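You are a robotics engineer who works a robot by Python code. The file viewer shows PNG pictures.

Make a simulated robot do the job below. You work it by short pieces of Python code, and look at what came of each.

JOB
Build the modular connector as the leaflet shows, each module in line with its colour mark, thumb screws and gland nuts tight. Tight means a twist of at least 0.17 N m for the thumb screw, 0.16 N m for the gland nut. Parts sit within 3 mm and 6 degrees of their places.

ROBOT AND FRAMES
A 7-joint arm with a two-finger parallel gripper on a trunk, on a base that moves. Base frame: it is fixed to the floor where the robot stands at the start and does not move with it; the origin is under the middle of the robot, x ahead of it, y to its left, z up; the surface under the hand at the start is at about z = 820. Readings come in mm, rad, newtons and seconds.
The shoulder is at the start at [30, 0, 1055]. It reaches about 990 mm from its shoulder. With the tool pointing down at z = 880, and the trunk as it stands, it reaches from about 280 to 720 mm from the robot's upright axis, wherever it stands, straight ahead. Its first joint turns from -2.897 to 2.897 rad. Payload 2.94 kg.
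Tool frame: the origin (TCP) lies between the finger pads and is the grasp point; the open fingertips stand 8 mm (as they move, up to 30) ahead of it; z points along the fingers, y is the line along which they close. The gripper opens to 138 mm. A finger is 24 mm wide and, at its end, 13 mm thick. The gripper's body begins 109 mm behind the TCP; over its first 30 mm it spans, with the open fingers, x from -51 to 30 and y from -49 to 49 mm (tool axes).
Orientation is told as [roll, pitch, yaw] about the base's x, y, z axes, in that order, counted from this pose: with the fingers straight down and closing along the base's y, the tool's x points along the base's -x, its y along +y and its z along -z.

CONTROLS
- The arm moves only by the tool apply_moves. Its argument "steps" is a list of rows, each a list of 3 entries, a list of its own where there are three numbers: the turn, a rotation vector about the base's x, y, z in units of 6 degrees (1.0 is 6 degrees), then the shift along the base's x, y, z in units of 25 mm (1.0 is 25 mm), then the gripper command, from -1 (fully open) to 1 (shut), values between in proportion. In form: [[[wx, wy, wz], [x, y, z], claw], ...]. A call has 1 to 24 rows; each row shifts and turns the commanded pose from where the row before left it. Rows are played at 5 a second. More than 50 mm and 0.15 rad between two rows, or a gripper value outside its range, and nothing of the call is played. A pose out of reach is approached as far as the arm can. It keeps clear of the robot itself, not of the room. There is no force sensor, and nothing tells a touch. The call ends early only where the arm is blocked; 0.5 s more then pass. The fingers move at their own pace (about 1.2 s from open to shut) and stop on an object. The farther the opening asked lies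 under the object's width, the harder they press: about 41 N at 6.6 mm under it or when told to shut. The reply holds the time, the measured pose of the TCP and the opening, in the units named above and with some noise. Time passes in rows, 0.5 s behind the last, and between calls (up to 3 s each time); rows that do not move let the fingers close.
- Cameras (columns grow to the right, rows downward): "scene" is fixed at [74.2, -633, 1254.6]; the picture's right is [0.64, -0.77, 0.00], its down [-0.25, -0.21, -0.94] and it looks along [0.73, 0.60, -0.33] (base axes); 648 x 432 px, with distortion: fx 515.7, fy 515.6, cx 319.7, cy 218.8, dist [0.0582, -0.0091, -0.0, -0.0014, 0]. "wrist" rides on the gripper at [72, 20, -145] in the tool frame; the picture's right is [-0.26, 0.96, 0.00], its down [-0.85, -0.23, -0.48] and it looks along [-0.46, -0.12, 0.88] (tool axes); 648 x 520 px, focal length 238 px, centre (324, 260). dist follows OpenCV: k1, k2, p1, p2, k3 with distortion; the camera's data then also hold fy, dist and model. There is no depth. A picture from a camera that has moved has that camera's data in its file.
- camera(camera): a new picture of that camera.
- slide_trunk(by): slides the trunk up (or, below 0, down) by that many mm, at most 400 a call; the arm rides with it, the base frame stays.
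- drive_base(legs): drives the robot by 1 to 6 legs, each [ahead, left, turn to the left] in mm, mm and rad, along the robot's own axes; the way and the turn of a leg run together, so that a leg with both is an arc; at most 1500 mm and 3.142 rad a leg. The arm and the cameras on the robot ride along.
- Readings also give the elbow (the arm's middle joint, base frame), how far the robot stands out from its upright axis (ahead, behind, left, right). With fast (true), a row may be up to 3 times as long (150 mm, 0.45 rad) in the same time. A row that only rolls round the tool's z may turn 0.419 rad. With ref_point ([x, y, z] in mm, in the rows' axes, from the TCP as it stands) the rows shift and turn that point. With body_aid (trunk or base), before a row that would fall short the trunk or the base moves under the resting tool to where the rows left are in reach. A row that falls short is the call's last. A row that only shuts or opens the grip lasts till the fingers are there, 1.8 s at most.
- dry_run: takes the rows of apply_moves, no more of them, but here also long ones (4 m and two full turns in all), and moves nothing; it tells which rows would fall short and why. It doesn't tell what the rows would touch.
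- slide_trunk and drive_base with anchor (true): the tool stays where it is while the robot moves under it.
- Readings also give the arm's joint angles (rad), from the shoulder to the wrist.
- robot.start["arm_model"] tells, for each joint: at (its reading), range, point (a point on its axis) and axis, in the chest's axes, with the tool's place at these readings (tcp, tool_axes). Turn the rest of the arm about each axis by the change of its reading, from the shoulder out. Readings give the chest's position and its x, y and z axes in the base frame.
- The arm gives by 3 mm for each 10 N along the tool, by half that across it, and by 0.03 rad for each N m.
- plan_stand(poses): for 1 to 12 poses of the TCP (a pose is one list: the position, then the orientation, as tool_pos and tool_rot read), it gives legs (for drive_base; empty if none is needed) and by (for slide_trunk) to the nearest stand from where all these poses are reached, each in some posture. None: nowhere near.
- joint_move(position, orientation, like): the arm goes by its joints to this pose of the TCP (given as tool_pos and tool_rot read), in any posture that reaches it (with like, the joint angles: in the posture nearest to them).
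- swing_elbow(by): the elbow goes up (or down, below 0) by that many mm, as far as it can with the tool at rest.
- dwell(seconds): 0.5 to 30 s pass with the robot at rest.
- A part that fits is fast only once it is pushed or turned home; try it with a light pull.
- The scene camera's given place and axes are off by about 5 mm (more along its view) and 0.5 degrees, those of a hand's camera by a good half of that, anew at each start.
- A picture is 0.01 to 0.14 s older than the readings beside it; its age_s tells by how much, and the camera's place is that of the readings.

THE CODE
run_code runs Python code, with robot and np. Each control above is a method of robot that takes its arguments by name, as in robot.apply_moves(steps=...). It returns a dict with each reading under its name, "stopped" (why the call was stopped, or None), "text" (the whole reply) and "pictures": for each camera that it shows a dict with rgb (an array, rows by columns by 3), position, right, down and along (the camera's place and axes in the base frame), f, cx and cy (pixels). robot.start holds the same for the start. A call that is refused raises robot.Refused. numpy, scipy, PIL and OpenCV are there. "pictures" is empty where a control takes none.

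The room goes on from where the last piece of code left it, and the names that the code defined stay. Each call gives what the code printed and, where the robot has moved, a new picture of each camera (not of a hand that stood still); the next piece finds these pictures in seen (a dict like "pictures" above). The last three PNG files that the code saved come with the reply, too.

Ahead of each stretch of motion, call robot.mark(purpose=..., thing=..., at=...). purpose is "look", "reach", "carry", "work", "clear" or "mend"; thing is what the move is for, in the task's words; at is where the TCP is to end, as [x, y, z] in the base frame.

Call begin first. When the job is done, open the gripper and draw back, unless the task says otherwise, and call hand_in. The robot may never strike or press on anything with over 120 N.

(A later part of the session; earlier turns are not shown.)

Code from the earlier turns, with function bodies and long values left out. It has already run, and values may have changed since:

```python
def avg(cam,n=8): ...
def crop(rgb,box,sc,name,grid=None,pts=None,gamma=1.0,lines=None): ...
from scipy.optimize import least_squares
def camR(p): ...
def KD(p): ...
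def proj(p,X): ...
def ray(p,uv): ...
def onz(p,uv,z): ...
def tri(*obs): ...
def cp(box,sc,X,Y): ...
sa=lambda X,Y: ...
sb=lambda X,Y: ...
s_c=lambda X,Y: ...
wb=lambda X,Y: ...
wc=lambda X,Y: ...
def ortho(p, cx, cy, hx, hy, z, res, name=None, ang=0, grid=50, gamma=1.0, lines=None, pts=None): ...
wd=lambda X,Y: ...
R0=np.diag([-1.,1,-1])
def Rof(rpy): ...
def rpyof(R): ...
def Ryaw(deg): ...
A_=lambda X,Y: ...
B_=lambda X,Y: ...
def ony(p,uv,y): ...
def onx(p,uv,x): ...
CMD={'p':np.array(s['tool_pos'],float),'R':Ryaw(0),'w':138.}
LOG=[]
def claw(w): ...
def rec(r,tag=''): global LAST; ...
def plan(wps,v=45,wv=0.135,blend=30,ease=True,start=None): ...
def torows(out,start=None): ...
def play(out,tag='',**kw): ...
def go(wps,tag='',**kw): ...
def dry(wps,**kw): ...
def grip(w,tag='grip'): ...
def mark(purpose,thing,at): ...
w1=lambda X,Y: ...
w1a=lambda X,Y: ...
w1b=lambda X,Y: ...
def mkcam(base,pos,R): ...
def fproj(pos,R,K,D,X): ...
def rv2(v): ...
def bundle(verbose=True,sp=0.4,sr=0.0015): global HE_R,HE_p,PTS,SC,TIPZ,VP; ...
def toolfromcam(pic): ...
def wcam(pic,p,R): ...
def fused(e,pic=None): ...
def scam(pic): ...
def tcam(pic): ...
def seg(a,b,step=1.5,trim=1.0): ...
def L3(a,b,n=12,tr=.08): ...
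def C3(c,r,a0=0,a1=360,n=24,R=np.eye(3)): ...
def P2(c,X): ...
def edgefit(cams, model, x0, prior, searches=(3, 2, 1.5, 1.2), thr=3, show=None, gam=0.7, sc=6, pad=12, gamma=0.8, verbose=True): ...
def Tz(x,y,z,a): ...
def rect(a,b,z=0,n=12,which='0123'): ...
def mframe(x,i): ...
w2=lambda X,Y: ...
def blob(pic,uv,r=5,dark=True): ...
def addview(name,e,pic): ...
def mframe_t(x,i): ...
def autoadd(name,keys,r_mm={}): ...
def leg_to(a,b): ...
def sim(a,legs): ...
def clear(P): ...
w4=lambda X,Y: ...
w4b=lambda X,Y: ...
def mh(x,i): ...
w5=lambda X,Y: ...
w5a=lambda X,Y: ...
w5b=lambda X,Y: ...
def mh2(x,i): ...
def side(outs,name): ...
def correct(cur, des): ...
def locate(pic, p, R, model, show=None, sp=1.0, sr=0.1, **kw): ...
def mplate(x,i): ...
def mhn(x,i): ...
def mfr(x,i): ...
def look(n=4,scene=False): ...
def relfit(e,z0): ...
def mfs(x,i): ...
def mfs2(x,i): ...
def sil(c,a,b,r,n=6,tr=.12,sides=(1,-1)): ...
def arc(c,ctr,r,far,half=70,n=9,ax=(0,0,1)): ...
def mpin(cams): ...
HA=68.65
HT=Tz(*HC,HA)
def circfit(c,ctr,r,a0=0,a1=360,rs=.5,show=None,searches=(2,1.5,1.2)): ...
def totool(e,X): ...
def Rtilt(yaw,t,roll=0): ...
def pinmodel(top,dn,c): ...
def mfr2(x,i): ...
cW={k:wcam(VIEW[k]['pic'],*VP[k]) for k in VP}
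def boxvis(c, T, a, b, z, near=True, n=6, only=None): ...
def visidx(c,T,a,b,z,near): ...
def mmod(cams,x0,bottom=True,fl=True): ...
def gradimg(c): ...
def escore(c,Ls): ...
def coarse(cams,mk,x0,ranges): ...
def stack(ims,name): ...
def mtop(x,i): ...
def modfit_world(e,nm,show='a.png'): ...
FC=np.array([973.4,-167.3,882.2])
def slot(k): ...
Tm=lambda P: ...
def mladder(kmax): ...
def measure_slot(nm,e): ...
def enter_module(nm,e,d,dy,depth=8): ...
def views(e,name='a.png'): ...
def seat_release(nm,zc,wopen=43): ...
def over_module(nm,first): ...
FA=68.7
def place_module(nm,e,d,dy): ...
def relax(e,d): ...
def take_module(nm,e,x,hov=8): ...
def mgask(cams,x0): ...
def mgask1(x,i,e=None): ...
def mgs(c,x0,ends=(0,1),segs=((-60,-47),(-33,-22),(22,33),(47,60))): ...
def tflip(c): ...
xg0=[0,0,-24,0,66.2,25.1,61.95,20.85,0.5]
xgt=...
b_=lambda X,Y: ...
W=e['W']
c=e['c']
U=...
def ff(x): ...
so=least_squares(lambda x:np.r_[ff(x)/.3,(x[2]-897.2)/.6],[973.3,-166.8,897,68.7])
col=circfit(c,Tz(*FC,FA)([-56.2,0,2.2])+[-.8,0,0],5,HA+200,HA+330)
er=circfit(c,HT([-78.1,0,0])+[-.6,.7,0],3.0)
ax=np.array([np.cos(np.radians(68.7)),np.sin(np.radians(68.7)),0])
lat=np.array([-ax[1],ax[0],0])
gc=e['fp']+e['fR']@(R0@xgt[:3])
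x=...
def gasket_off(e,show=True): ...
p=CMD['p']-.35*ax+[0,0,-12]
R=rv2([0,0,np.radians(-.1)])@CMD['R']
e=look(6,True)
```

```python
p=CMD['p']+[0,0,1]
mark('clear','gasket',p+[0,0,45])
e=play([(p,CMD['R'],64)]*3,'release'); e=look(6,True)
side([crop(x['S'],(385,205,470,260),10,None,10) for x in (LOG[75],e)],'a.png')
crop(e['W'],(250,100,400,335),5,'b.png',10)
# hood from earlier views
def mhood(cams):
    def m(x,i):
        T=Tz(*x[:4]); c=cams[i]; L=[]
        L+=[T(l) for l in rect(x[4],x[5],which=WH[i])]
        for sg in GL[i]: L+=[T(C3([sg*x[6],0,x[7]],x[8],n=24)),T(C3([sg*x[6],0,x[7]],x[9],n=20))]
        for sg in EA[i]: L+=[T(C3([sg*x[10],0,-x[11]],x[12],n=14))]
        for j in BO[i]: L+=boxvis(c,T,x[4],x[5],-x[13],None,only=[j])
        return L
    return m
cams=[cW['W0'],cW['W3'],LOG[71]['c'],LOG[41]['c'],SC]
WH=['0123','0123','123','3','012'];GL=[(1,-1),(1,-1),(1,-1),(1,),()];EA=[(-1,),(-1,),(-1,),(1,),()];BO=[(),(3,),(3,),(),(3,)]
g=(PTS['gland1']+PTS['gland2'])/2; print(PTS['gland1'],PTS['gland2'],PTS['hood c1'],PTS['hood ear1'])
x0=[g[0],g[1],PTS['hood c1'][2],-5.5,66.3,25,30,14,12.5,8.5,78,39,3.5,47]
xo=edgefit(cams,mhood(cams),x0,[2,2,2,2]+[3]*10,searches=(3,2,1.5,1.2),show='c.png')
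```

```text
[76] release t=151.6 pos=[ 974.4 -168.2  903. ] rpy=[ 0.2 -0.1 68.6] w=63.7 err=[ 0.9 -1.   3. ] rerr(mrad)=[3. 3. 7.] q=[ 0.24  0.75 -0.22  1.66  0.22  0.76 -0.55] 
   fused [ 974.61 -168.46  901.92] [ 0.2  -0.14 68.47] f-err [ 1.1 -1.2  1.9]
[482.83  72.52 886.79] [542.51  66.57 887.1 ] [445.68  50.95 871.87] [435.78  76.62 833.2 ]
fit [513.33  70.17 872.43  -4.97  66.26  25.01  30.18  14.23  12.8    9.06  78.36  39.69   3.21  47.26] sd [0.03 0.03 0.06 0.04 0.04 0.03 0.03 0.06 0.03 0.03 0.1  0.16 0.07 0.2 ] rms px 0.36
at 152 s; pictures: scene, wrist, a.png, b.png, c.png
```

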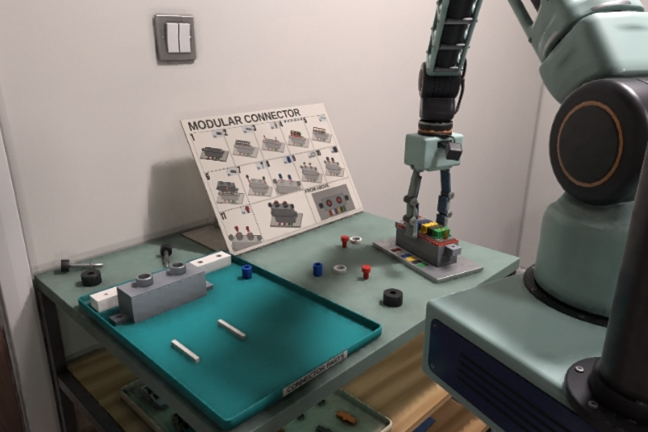

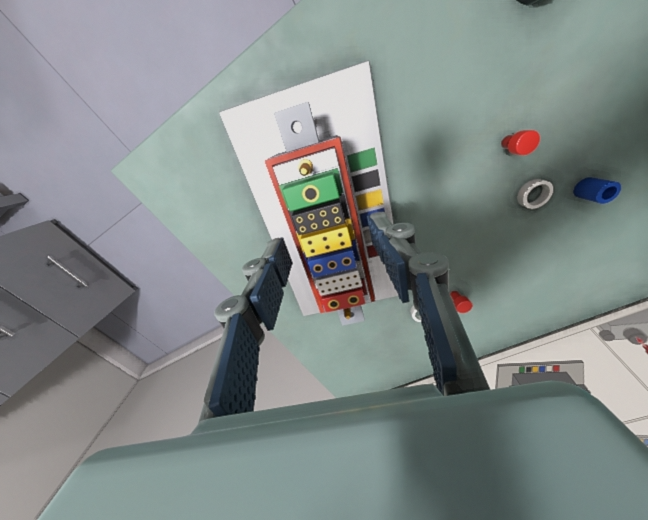

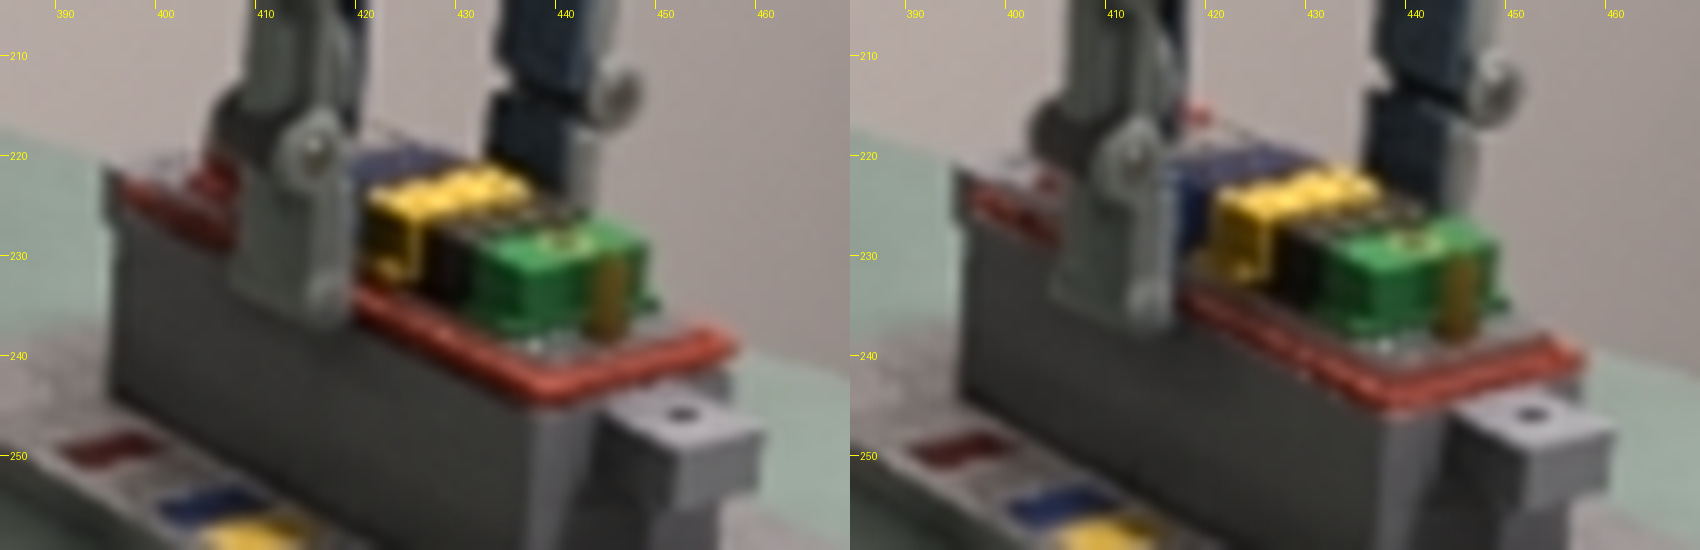

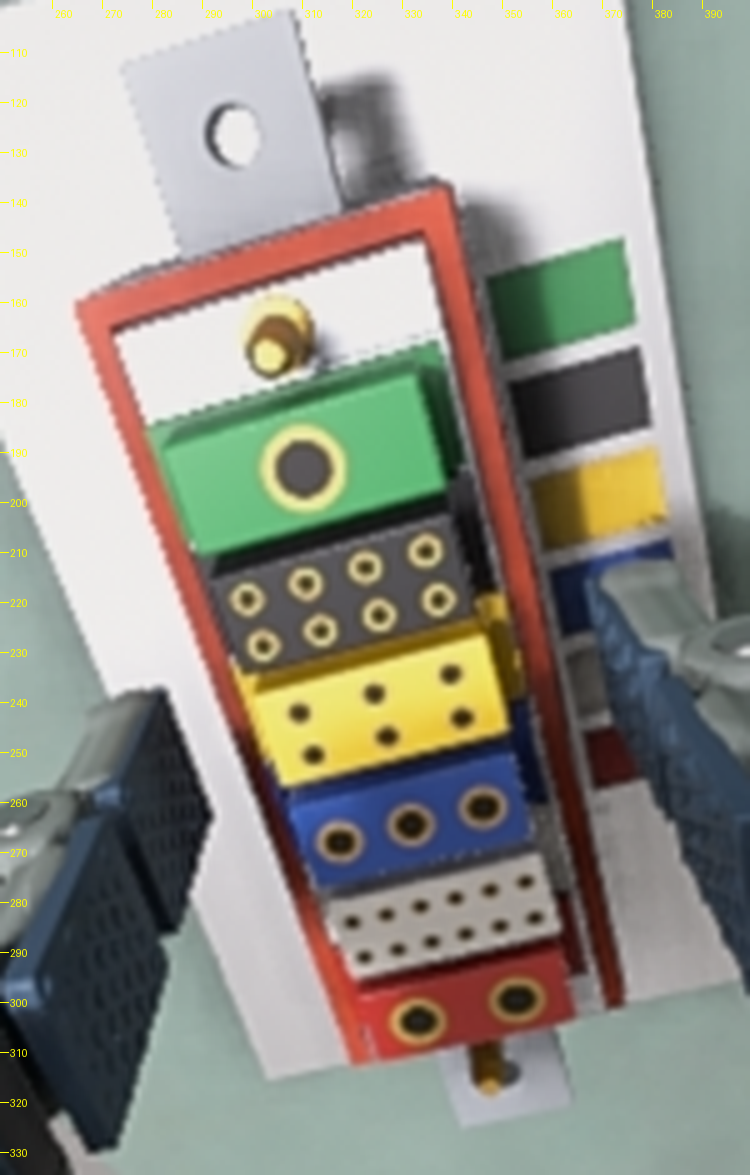

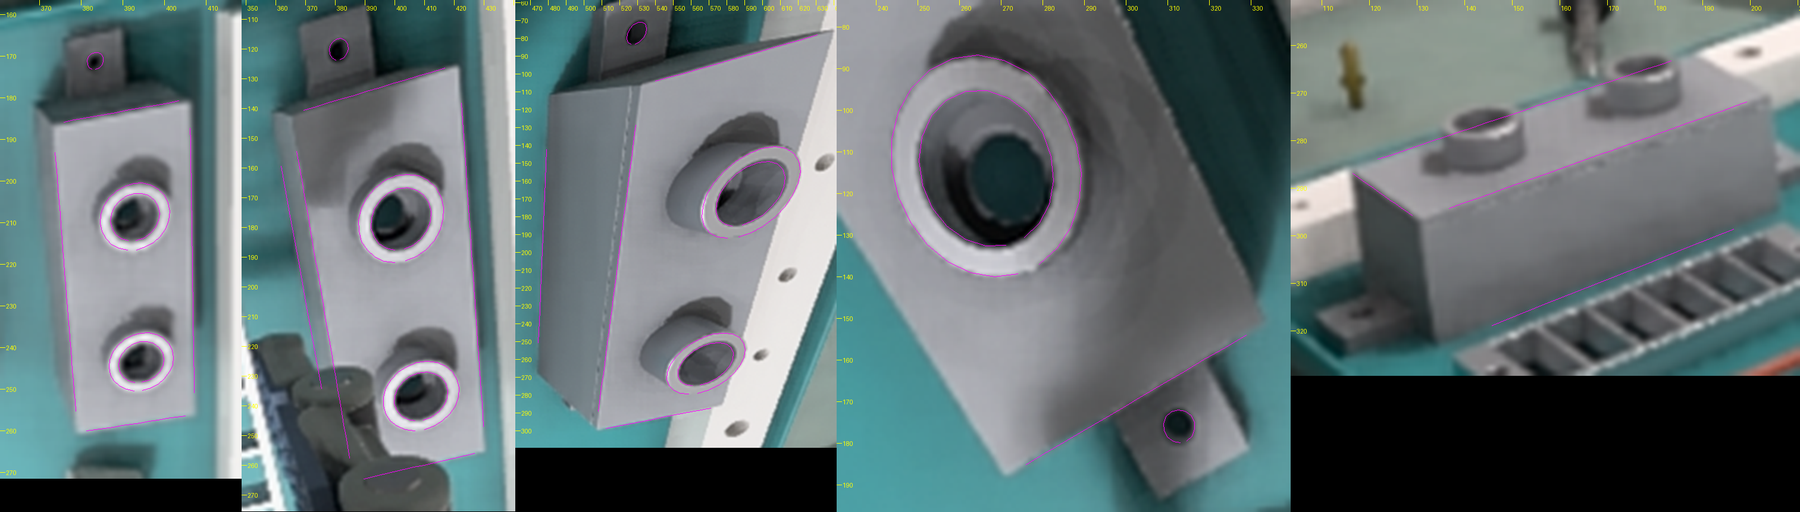

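```python
Rg=Ryaw(xo[3]); OT=np.array([0,0,8.]); pg=xo[:3]-Rg@OT
mark('reach','hood',pg)
p=CMD['p']
e=go([(p+[0,0,50],None,None,22),(pg+[40,-20,85],Rg,64),(pg+[0,0,40],None,None,22)],'over hood'); e=look(4,True)
def mhd(x,i):
    T=Tz(*x[:4]); L=rect(66.26,25,which='1',n=14)+[L3([-64,25,0],[-30,25,0]),L3([-64,-25,0],[-30,-25,0])]
    for sg in (1,-1): L+=[C3([sg*30.15,0,14.23],12.8,n=24),C3([sg*30.15,0,14.23],9.06,n=20)]
    L+=[C3([-78.3,0,-39.7],3.3,n=16)]
    return [T(l) for l in L]
x=coarse([e['c']],lambda x:mhd,xo[:4],{0:[-1.5,0,1.5],1:[-1.5,0,1.5]})
x=edgefit([e['c']],mhd,x,[2,2,1,2],searches=(2.5,1.5,1.2),show='a.png'); print(totool(e,x[:3]))
crop(e['S'],(385,195,470,270),12,'b.png',10)
```

```text
[77] over hood t=155.6 pos=[513.5  71.5 921.8] rpy=[ 0.  -0.4 -4.8] w=64.1 err=[0.2 1.3 1.4] rerr(mrad)=[-1. -7.  3.] q=[-0.76  0.99 -0.46  1.17  0.43  1.07  1.57] 
   fused [513.7   71.86 921.91] [ 0.   -0.37 -4.73] f-err [0.4 1.7 1.5]
fit [513.58  70.74 871.78  -5.  ] sd [0.06 0.05 0.17 0.06] rms px 0.35
[ 0.35 -1.13 50.13]
at 156 s; pictures: scene, wrist, a.png, b.png
```

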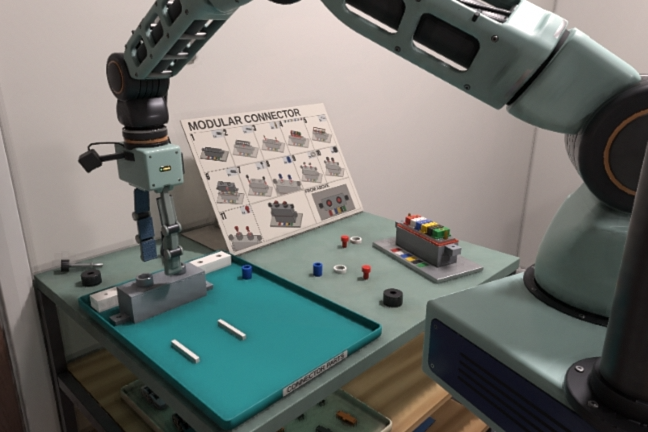

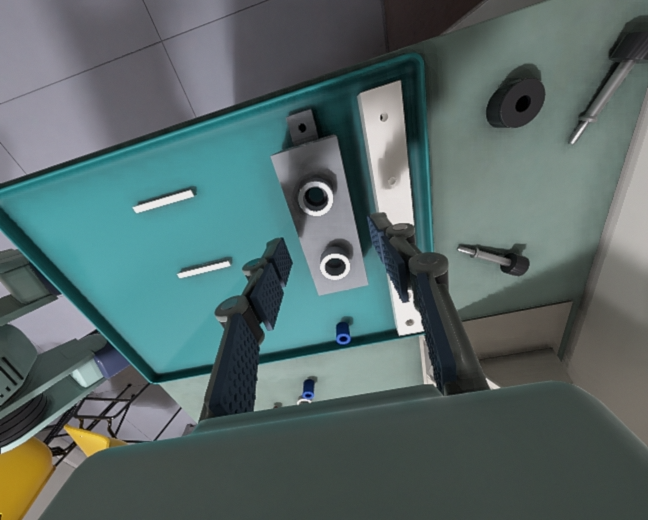

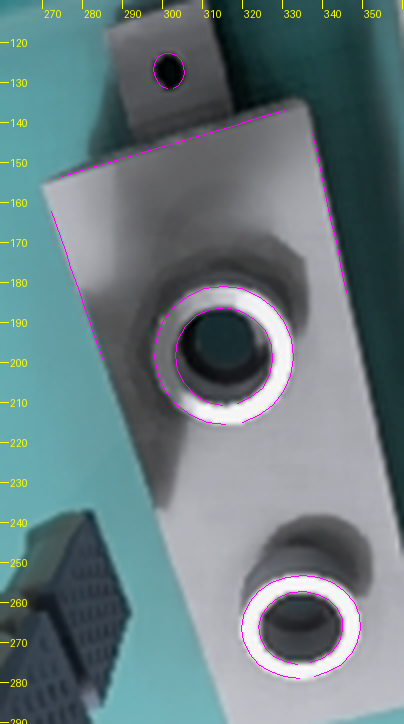

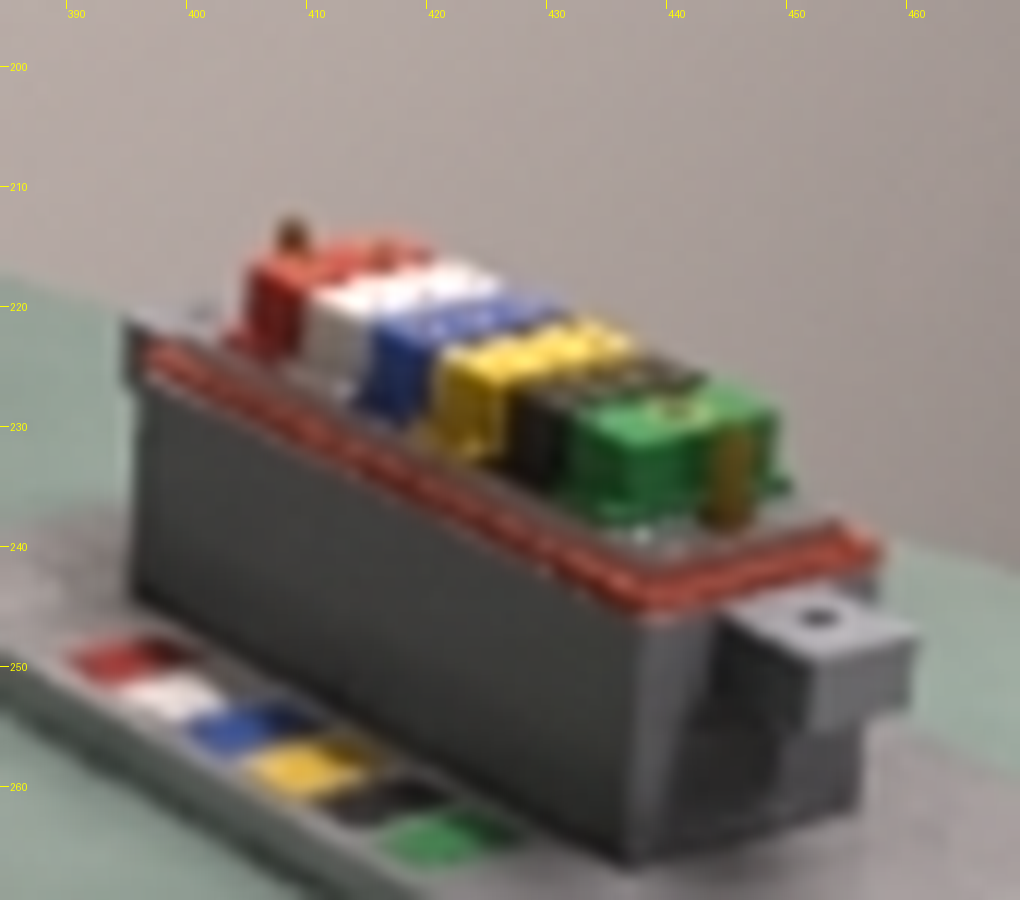

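```python
p=CMD['p']+e['fR']@[.35,-1.0,0]; p[2]=CMD['p'][2]-42; R=rv2([0,0,np.radians(-.25)])@CMD['R']
g=play(plan([(p,R,62,14)])+[(p,R,40)]*3,'grip hood'); g=look(2)
Rs=Rof(np.radians([0.1,0,68.75])); pd=np.array([973.2-.7,-166.8+.5,876.8+47.2+8])
mark('carry','hood',pd)
e=go([(p+[0,0,60],None,None,22),(p+[70,-35,105],Ryaw(10),None),(pd+[-15,5,52],Rs,None),(pd+[0,0,30],None,None,16)],'hood over housing'); e=look(6,True)
tf=tflip(tcam(e['W']))
xot=edgefit([tf],mhd,[0,0,-8,0],[2,2,1,2],searches=(2.5,1.5,1.2),show='a.png')
crop(e['W'],(210,50,410,350),4,'b.png',10)
```

```text
[78] grip hood t=158.0 pos=[513.3  69.9 878.5] rpy=[-0.1 -0.3 -5.2] w=49.8 err=[0.4 0.7 0.1] rerr(mrad)=[-1. -5.  1.] q=[-0.77  1.06 -0.46  1.18  0.47  1.    1.55] 
   fused [513.31  69.77 878.6 ] [-0.06 -0.29 -5.07] f-err [0.4 0.6 0.2]
[79] hood over housing t=162.1 pos=[ 974.5 -167.6  963.7] rpy=[ 0.1 -0.4 69. ] w=49.8 err=[ 2.  -1.3  1.7] rerr(mrad)=[ 6. -3.  5.] q=[ 0.19  0.65 -0.28  1.64  0.22  0.87 -0.56] 
   fused [ 975.04 -166.86  963.58] [-0.   -0.42 69.01] f-err [ 2.5 -0.6  1.6]
fit [ 0.24  0.12 -7.22  0.31] sd [0.04 0.04 0.1  0.05] rms px 0.36
at 162 s; pictures: scene, wrist, a.png, b.png
```

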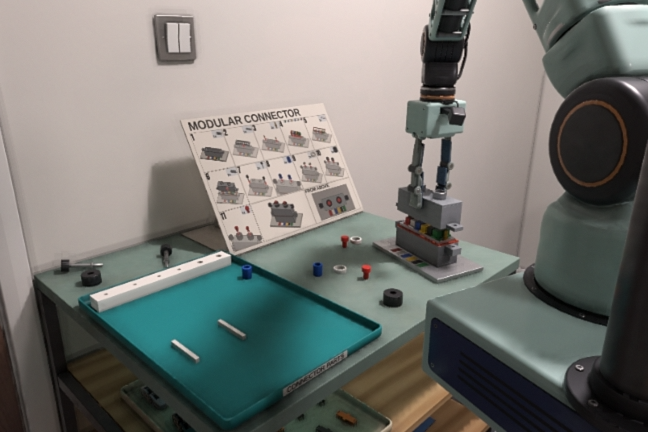

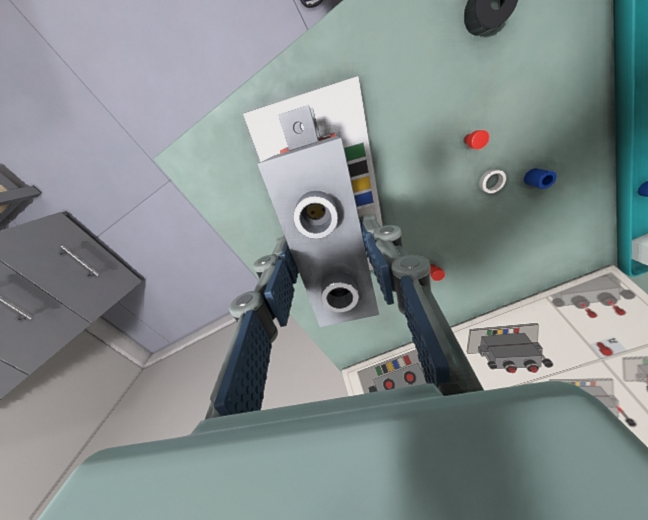

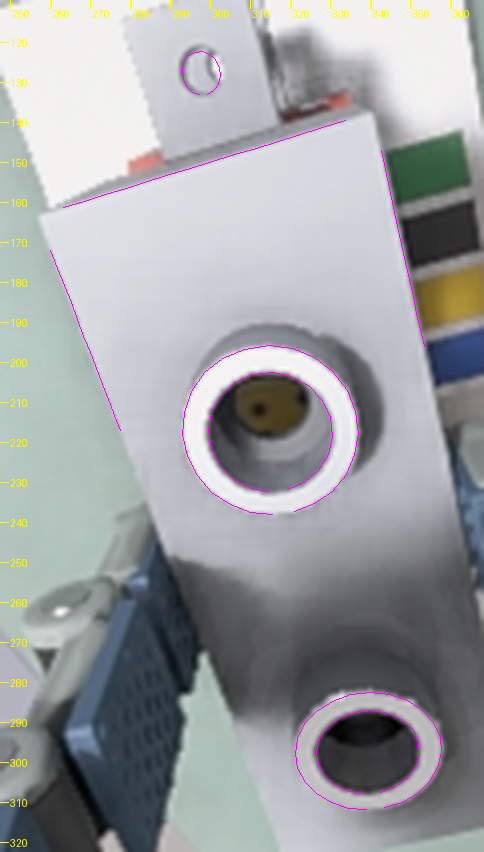

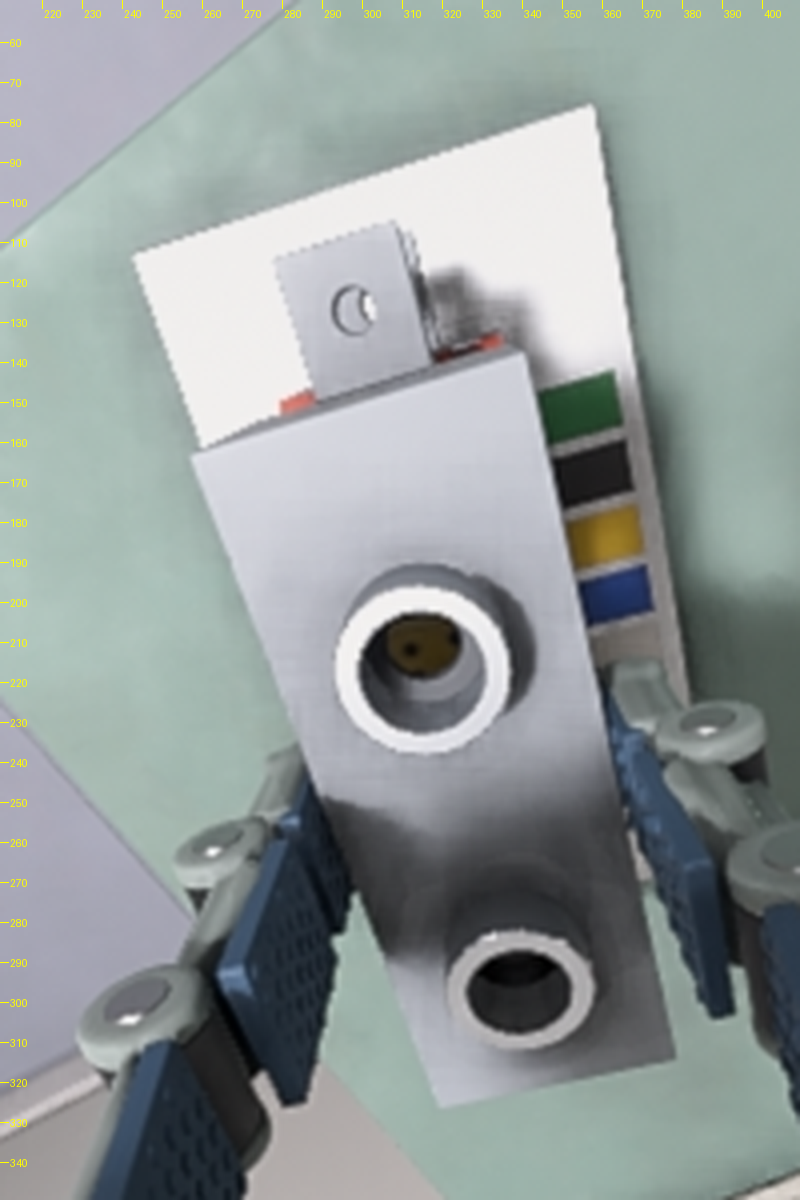

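```python
def mpl(x,i,ends=(-10,-70)):
    T=Tz(*x[:4]); a,b=103.8,x[4]
    return [T(l) for l in [L3([-a,-b,0],[-a,b,0],24,.04),L3([-a,b,0],[ends[0],b,0],24,.04),L3([-a,-b,0],[ends[1],-b,0],10,.08)]]
def platefit(e,ends=(-10,-70),show=None,b=57.74,sb=.02):
    m=lambda x,i:mpl(x,i,ends); x=coarse([e['c']],lambda x:m,[973,-167.6,829,68.8,b],{0:[-1.5,0,1.5],1:[-1.5,0,1.5]})
    return edgefit([e['c']],m,x,[2,2,1,1,sb],searches=(2,1.5,1.2),show=show)
for k in (73,74,76):
    E=LOG[k]; xpl=platefit(E); c=E['c'];W=E['W']; T=Tz(*FC[:2],897.4,69); pr=lambda P:P2(c,T(P))[0]
    off=blob(W,pr([-42.5,0,0]),6)-pr([-42.5,0,0])
    U={0:blob(W,pr([-42.5,0,0])+off,5),3:blob(W,pr([8.5,0,0])+off,3),5:(blob(W,pr([42.5,7.5,0])+off,3)+blob(W,pr([42.5,-7.5,0])+off,3))/2}
    so=least_squares(lambda x:np.r_[np.ravel([P2(c,Tz(*x)([(k_-2.5)*17,0,0]))[0]-u for k_,u in U.items()])/.3,(x[2]-897.4)/.6],[973.3,-166.8,897,68.7])
    er=circfit(c,Tz(*xpl[:4])([-77.6,0,44.8]),3.2,HA+70,HA+290)
    print(k,'frame-plate',(so.x[:3]-xpl[:3])@ax,(so.x[:3]-xpl[:3])@lat,so.x[2]-xpl[2],so.x[3]-xpl[3],'ear',(er-xpl[:3])@ax,(er-xpl[:3])@lat)
xpl=platefit(e,show='a.png')
hc=e['fp']+e['fR']@(R0@(xot[:3]-[0,0,47.2])); hy=np.degrees(rpyof(e['fR'])[2])+xot[3]
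print('plate-hood',(xpl[:3]-hc)@ax,(xpl[:3]-hc)@lat,xpl[3]-hy,hc)
```

```text
fit [ 972.16 -167.54  829.46   68.82   57.74] sd [0.09 0.06 0.22 0.06 0.02] rms px 0.12
fit [ 944.31 -239.76    3.26] sd [0.08 0.11 0.07] rms px 0.23
73 frame-plate 1.601857577981446 -0.5306405576648662 68.44850105594617 0.20643722806472908 ear -77.40780156716721 -0.29044771817795234
fit [ 973.23 -167.43  829.74   68.86   57.74] sd [0.09 0.05 0.22 0.06 0.02] rms px 0.11
fit [ 945.42 -239.72    3.28] sd [0.08 0.11 0.07] rms px 0.33
74 frame-plate 1.5968066355134425 -0.6096188548089441 68.51942320049613 0.04789037225627624 ear -77.4551838037298 -0.3527297948143656
fit [ 973.21 -169.01  829.38   68.81   57.74] sd [0.08 0.05 0.2  0.06 0.02] rms px 0.11
fit [ 945.41 -241.06    3.3 ] sd [0.07 0.12 0.07] rms px 0.38
76 frame-plate 1.6692380460564957 -0.7417492560720725 68.4744926554564 0.05197842905550942 ear -77.22948038412382 -0.26887954002858944
fit [ 973.63 -168.37  829.37   68.92   57.74] sd [0.12 0.07 0.32 0.08 0.02] rms px 0.15
plate-hood -2.5600431393814196 0.6346114624300782 -0.39718796463844797 [ 975.15 -166.22  909.16]
at 162 s; pictures: a.png
```

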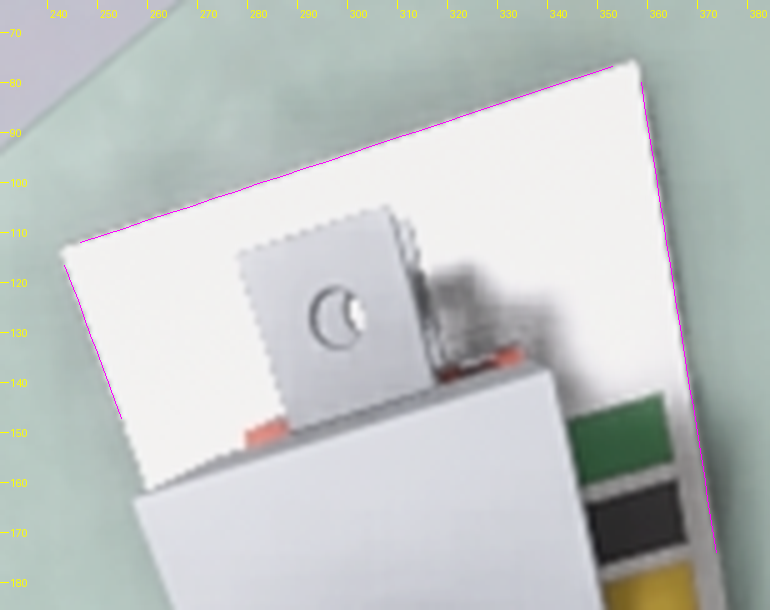

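```python
def hood_off(e):
    xpl=platefit(e); tf=tflip(tcam(e['W'])); x_=edgefit([tf],mhd,xot,[2,2,1,2],searches=(1.5,1.2))
    hc=e['fp']+e['fR']@(R0@(x_[:3]-[0,0,47.2])); hy=np.degrees(rpyof(e['fR'])[2])+x_[3]
    d=((xpl[:3]-hc)@ax+1.2,(xpl[:3]-hc)@lat-.55,xpl[3]+.08-hy); print('to go: along, lat, yaw',np.array(d),'bottom over plate',hc[2]-xpl[2]); return d
p=CMD['p']-1.35*ax+.1*lat; R=rv2([0,0,np.radians(-.32)])@CMD['R']@rv2(np.radians([0,.1,0]))
e=go([(p+[0,0,-5],R,None,6),(p+[0,0,-22],None,None,5)],'hood near'); e=look(6,True); d=hood_off(e)
side([crop(e['W'],(260,95,350,170),9,None,10),crop(e['S'],(385,180,470,270),9,None,10)],'a.png')
```

```text
[80] hood near t=163.6 pos=[ 972.9 -168.   942.2] rpy=[ 0.3  0.1 68.5] w=49.8 err=[ 1.  -0.5  2.2] rerr(mrad)=[1. 4. 1.] q=[ 0.2   0.69 -0.27  1.65  0.23  0.84 -0.56] 
   fused [ 972.92 -167.61  941.59] [ 0.3   0.07 68.51] f-err [ 1.  -0.1  1.6]
fit [ 972.04 -167.96  829.28   68.86   57.74] sd [0.1  0.06 0.28 0.07 0.02] rms px 0.12
fit [ 0.16  0.14 -7.06  0.25] sd [0.04 0.04 0.1  0.05] rms px 0.32
to go: along, lat, yaw [ 0.46 -0.28  0.18] bottom over plate 58.04533128420337
at 164 s; pictures: scene, wrist, a.png
```

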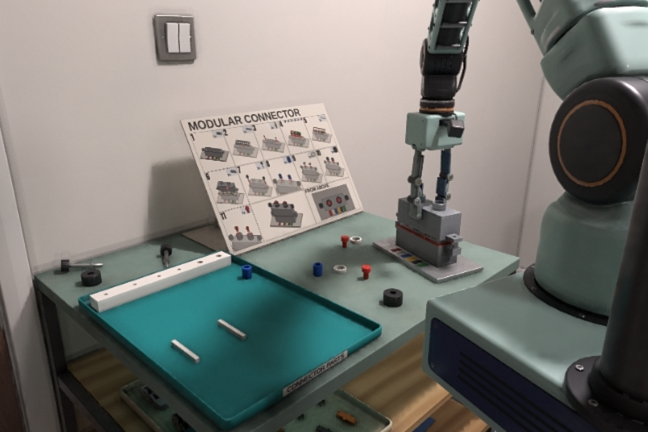

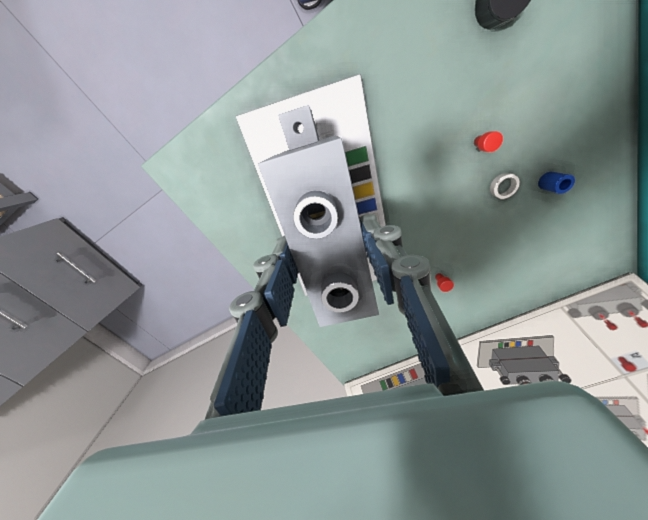

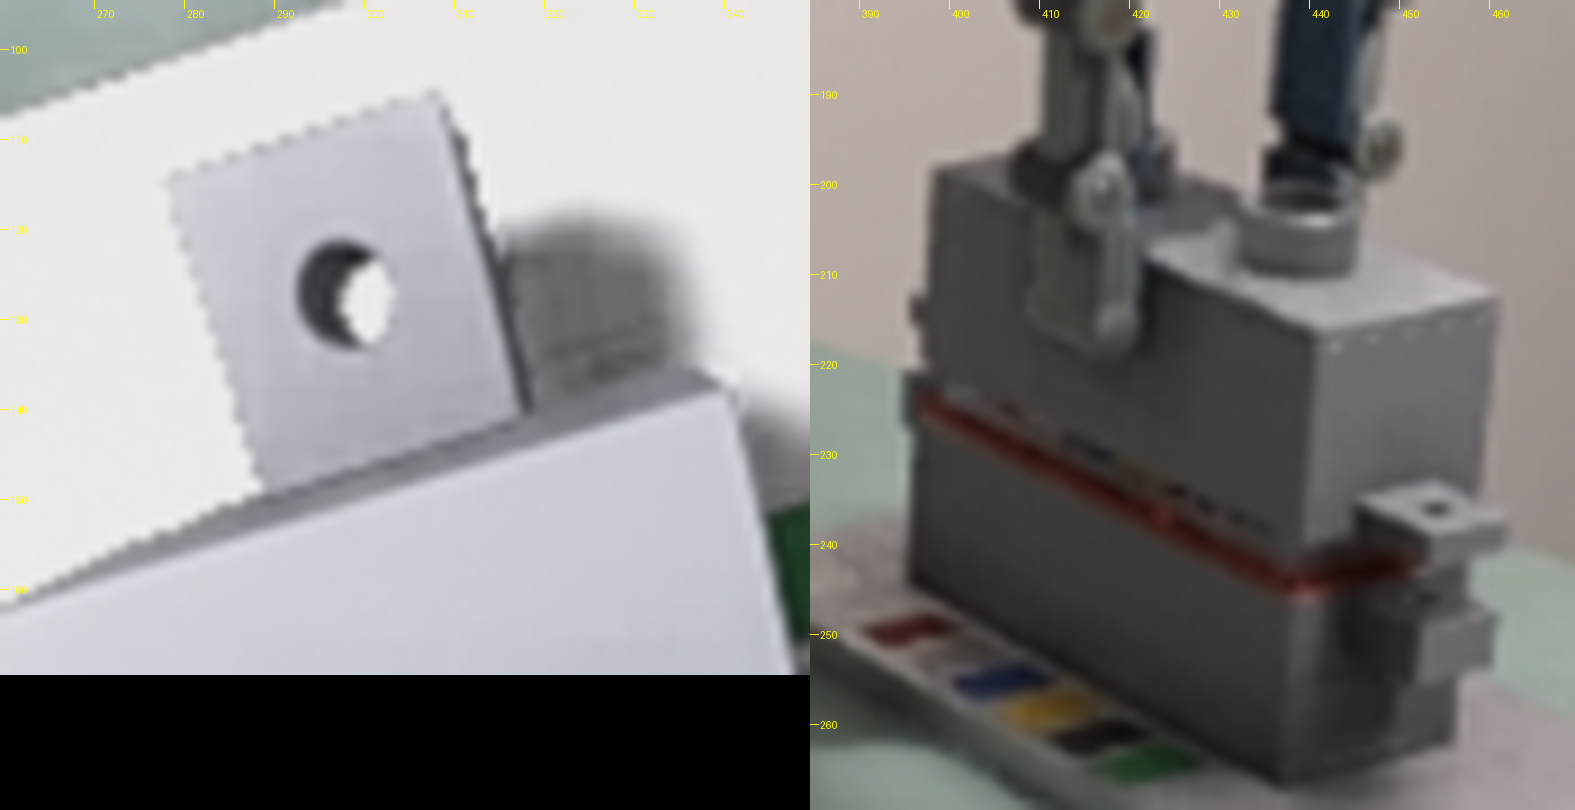

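```python
p=CMD['p']+.35*ax-.25*lat; R=rv2([0,0,np.radians(.15)])@CMD['R']
mark('work','hood',p+[0,0,-10])
e=go([(p+[0,0,-2],R,None,3),(p+[0,0,-14],None,None,3)],'hood down'); e=look(6,True); d=hood_off(e)
side([crop(e['W'],(260,95,350,170),9,None,10),crop(e['S'],(385,180,470,270),9,None,10)],'a.png')
```

```text
[81] hood down t=165.2 pos=[ 973.7 -167.8  931.3] rpy=[ 0.  -0.3 68.4] w=49.8 err=[ 1.4 -0.5  5.3] rerr(mrad)=[ 6. -4. -3.] q=[ 0.2   0.7  -0.26  1.66  0.24  0.81 -0.56] 
   fused [ 973.51 -167.4   931.35] [ 0.01 -0.3  68.45] f-err [ 1.2 -0.1  5.3]
fit [ 973.39 -168.47  828.69   68.74   57.74] sd [0.09 0.06 0.25 0.07 0.02] rms px 0.11
fit [ 0.19  0.14 -7.12  0.25] sd [0.04 0.04 0.1  0.05] rms px 0.32
to go: along, lat, yaw [-0.33 -0.98  0.12] bottom over plate 48.33674105871671
at 165 s; pictures: scene, wrist, a.png
```

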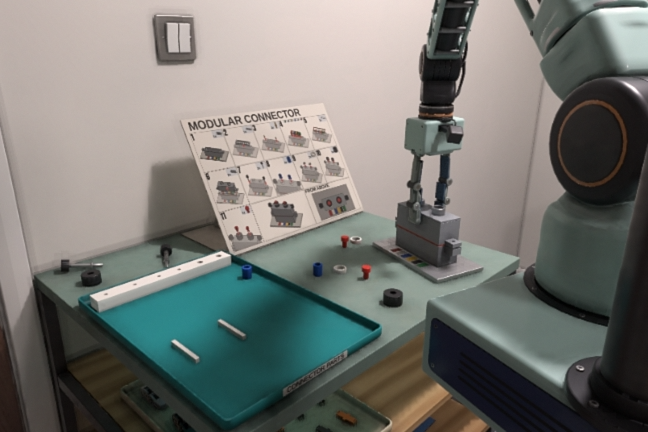

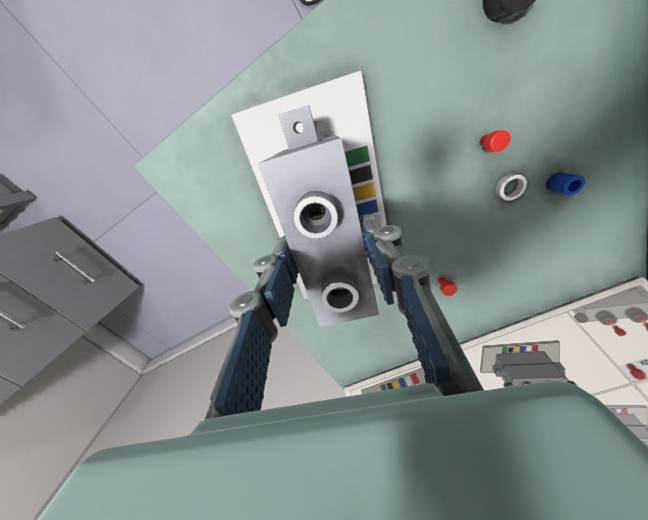

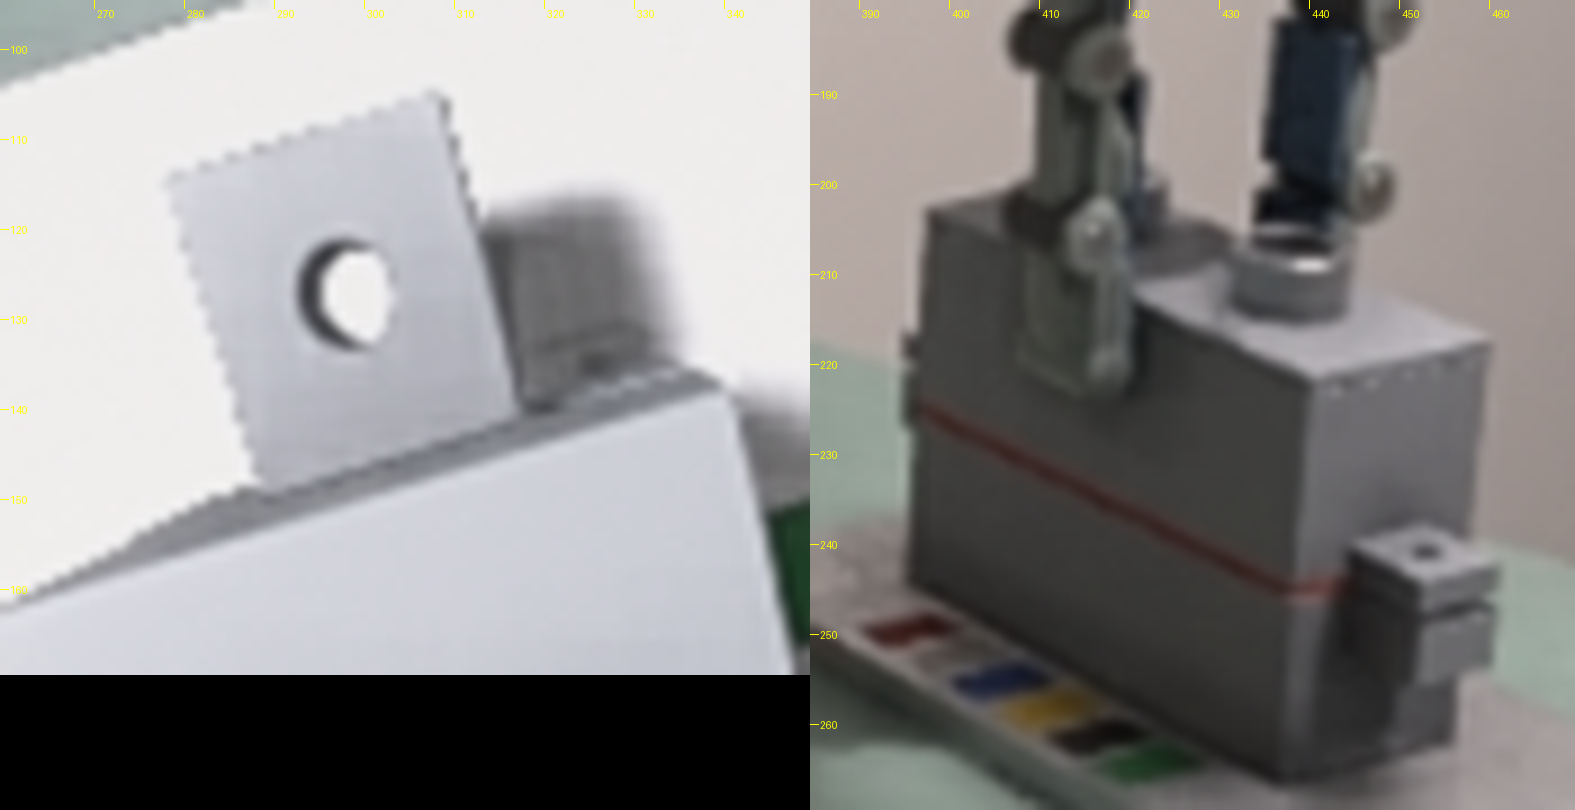

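```python
p=CMD['p']-.7*lat-.2*ax+[0,0,3.4]
mark('clear','hood',p+[0,0,50])
e=play([(p,CMD['R'],40)]*2+[(p,CMD['R'],66)]*3,'release'); e=look(6,True); eH=e
x=edgefit([e['c']],mhd,[973.3,-167,924.3,68.7],[2,2,1,2],searches=(2.5,1.5,1.2)); xpl=platefit(e)
print('hood-plate',(x[:3]-xpl[:3])@ax,(x[:3]-xpl[:3])@lat,x[2]-xpl[2],x[3]-xpl[3])
crop(e['W'],(260,95,350,170),9,'c.png',10)
o=[]
for c in (cW['W0'],LOG[77]['c'],cW['W3']):
    uv=P2(c,[502,315,828])[0]; o.append(crop(c,(uv[0]-50,uv[1]-70,uv[0]+50,uv[1]+60),6,None,10,gamma=.7))
side(o,'a.png');o=[]
for c in (LOG[25]['c'],LOG[41]['c'],LOG[77]['c']):
    uv=P2(c,[622,222,828])[0]; o.append(crop(c,(uv[0]-65,uv[1]-55,uv[0]+65,uv[1]+55),5,None,10,gamma=.7))
side(o,'b.png')
```

```text
[82] release t=166.5 pos=[ 973.7 -167.6  931.6] rpy=[ 0.3 -0.3 68.5] w=65.6 err=[0.8 0.1 2.2] rerr(mrad)=[ 7.  1. -1.] q=[ 0.21  0.7  -0.26  1.66  0.24  0.81 -0.57] 
   fused [ 974.08 -167.28  930.42] [ 0.25 -0.27 68.52] f-err [1.2 0.5 1. ]
fit [ 973.25 -166.27  924.52   68.75] sd [0.04 0.04 0.09 0.05] rms px 0.29
fit [ 972.94 -167.43  828.73   68.78   57.74] sd [0.1  0.06 0.25 0.07 0.02] rms px 0.12
hood-plate 1.1916582765692543 0.1369332861220917 95.7881788872038 -0.028499112165548013
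at 167 s; pictures: scene, wrist, c.png, a.png, b.png
```

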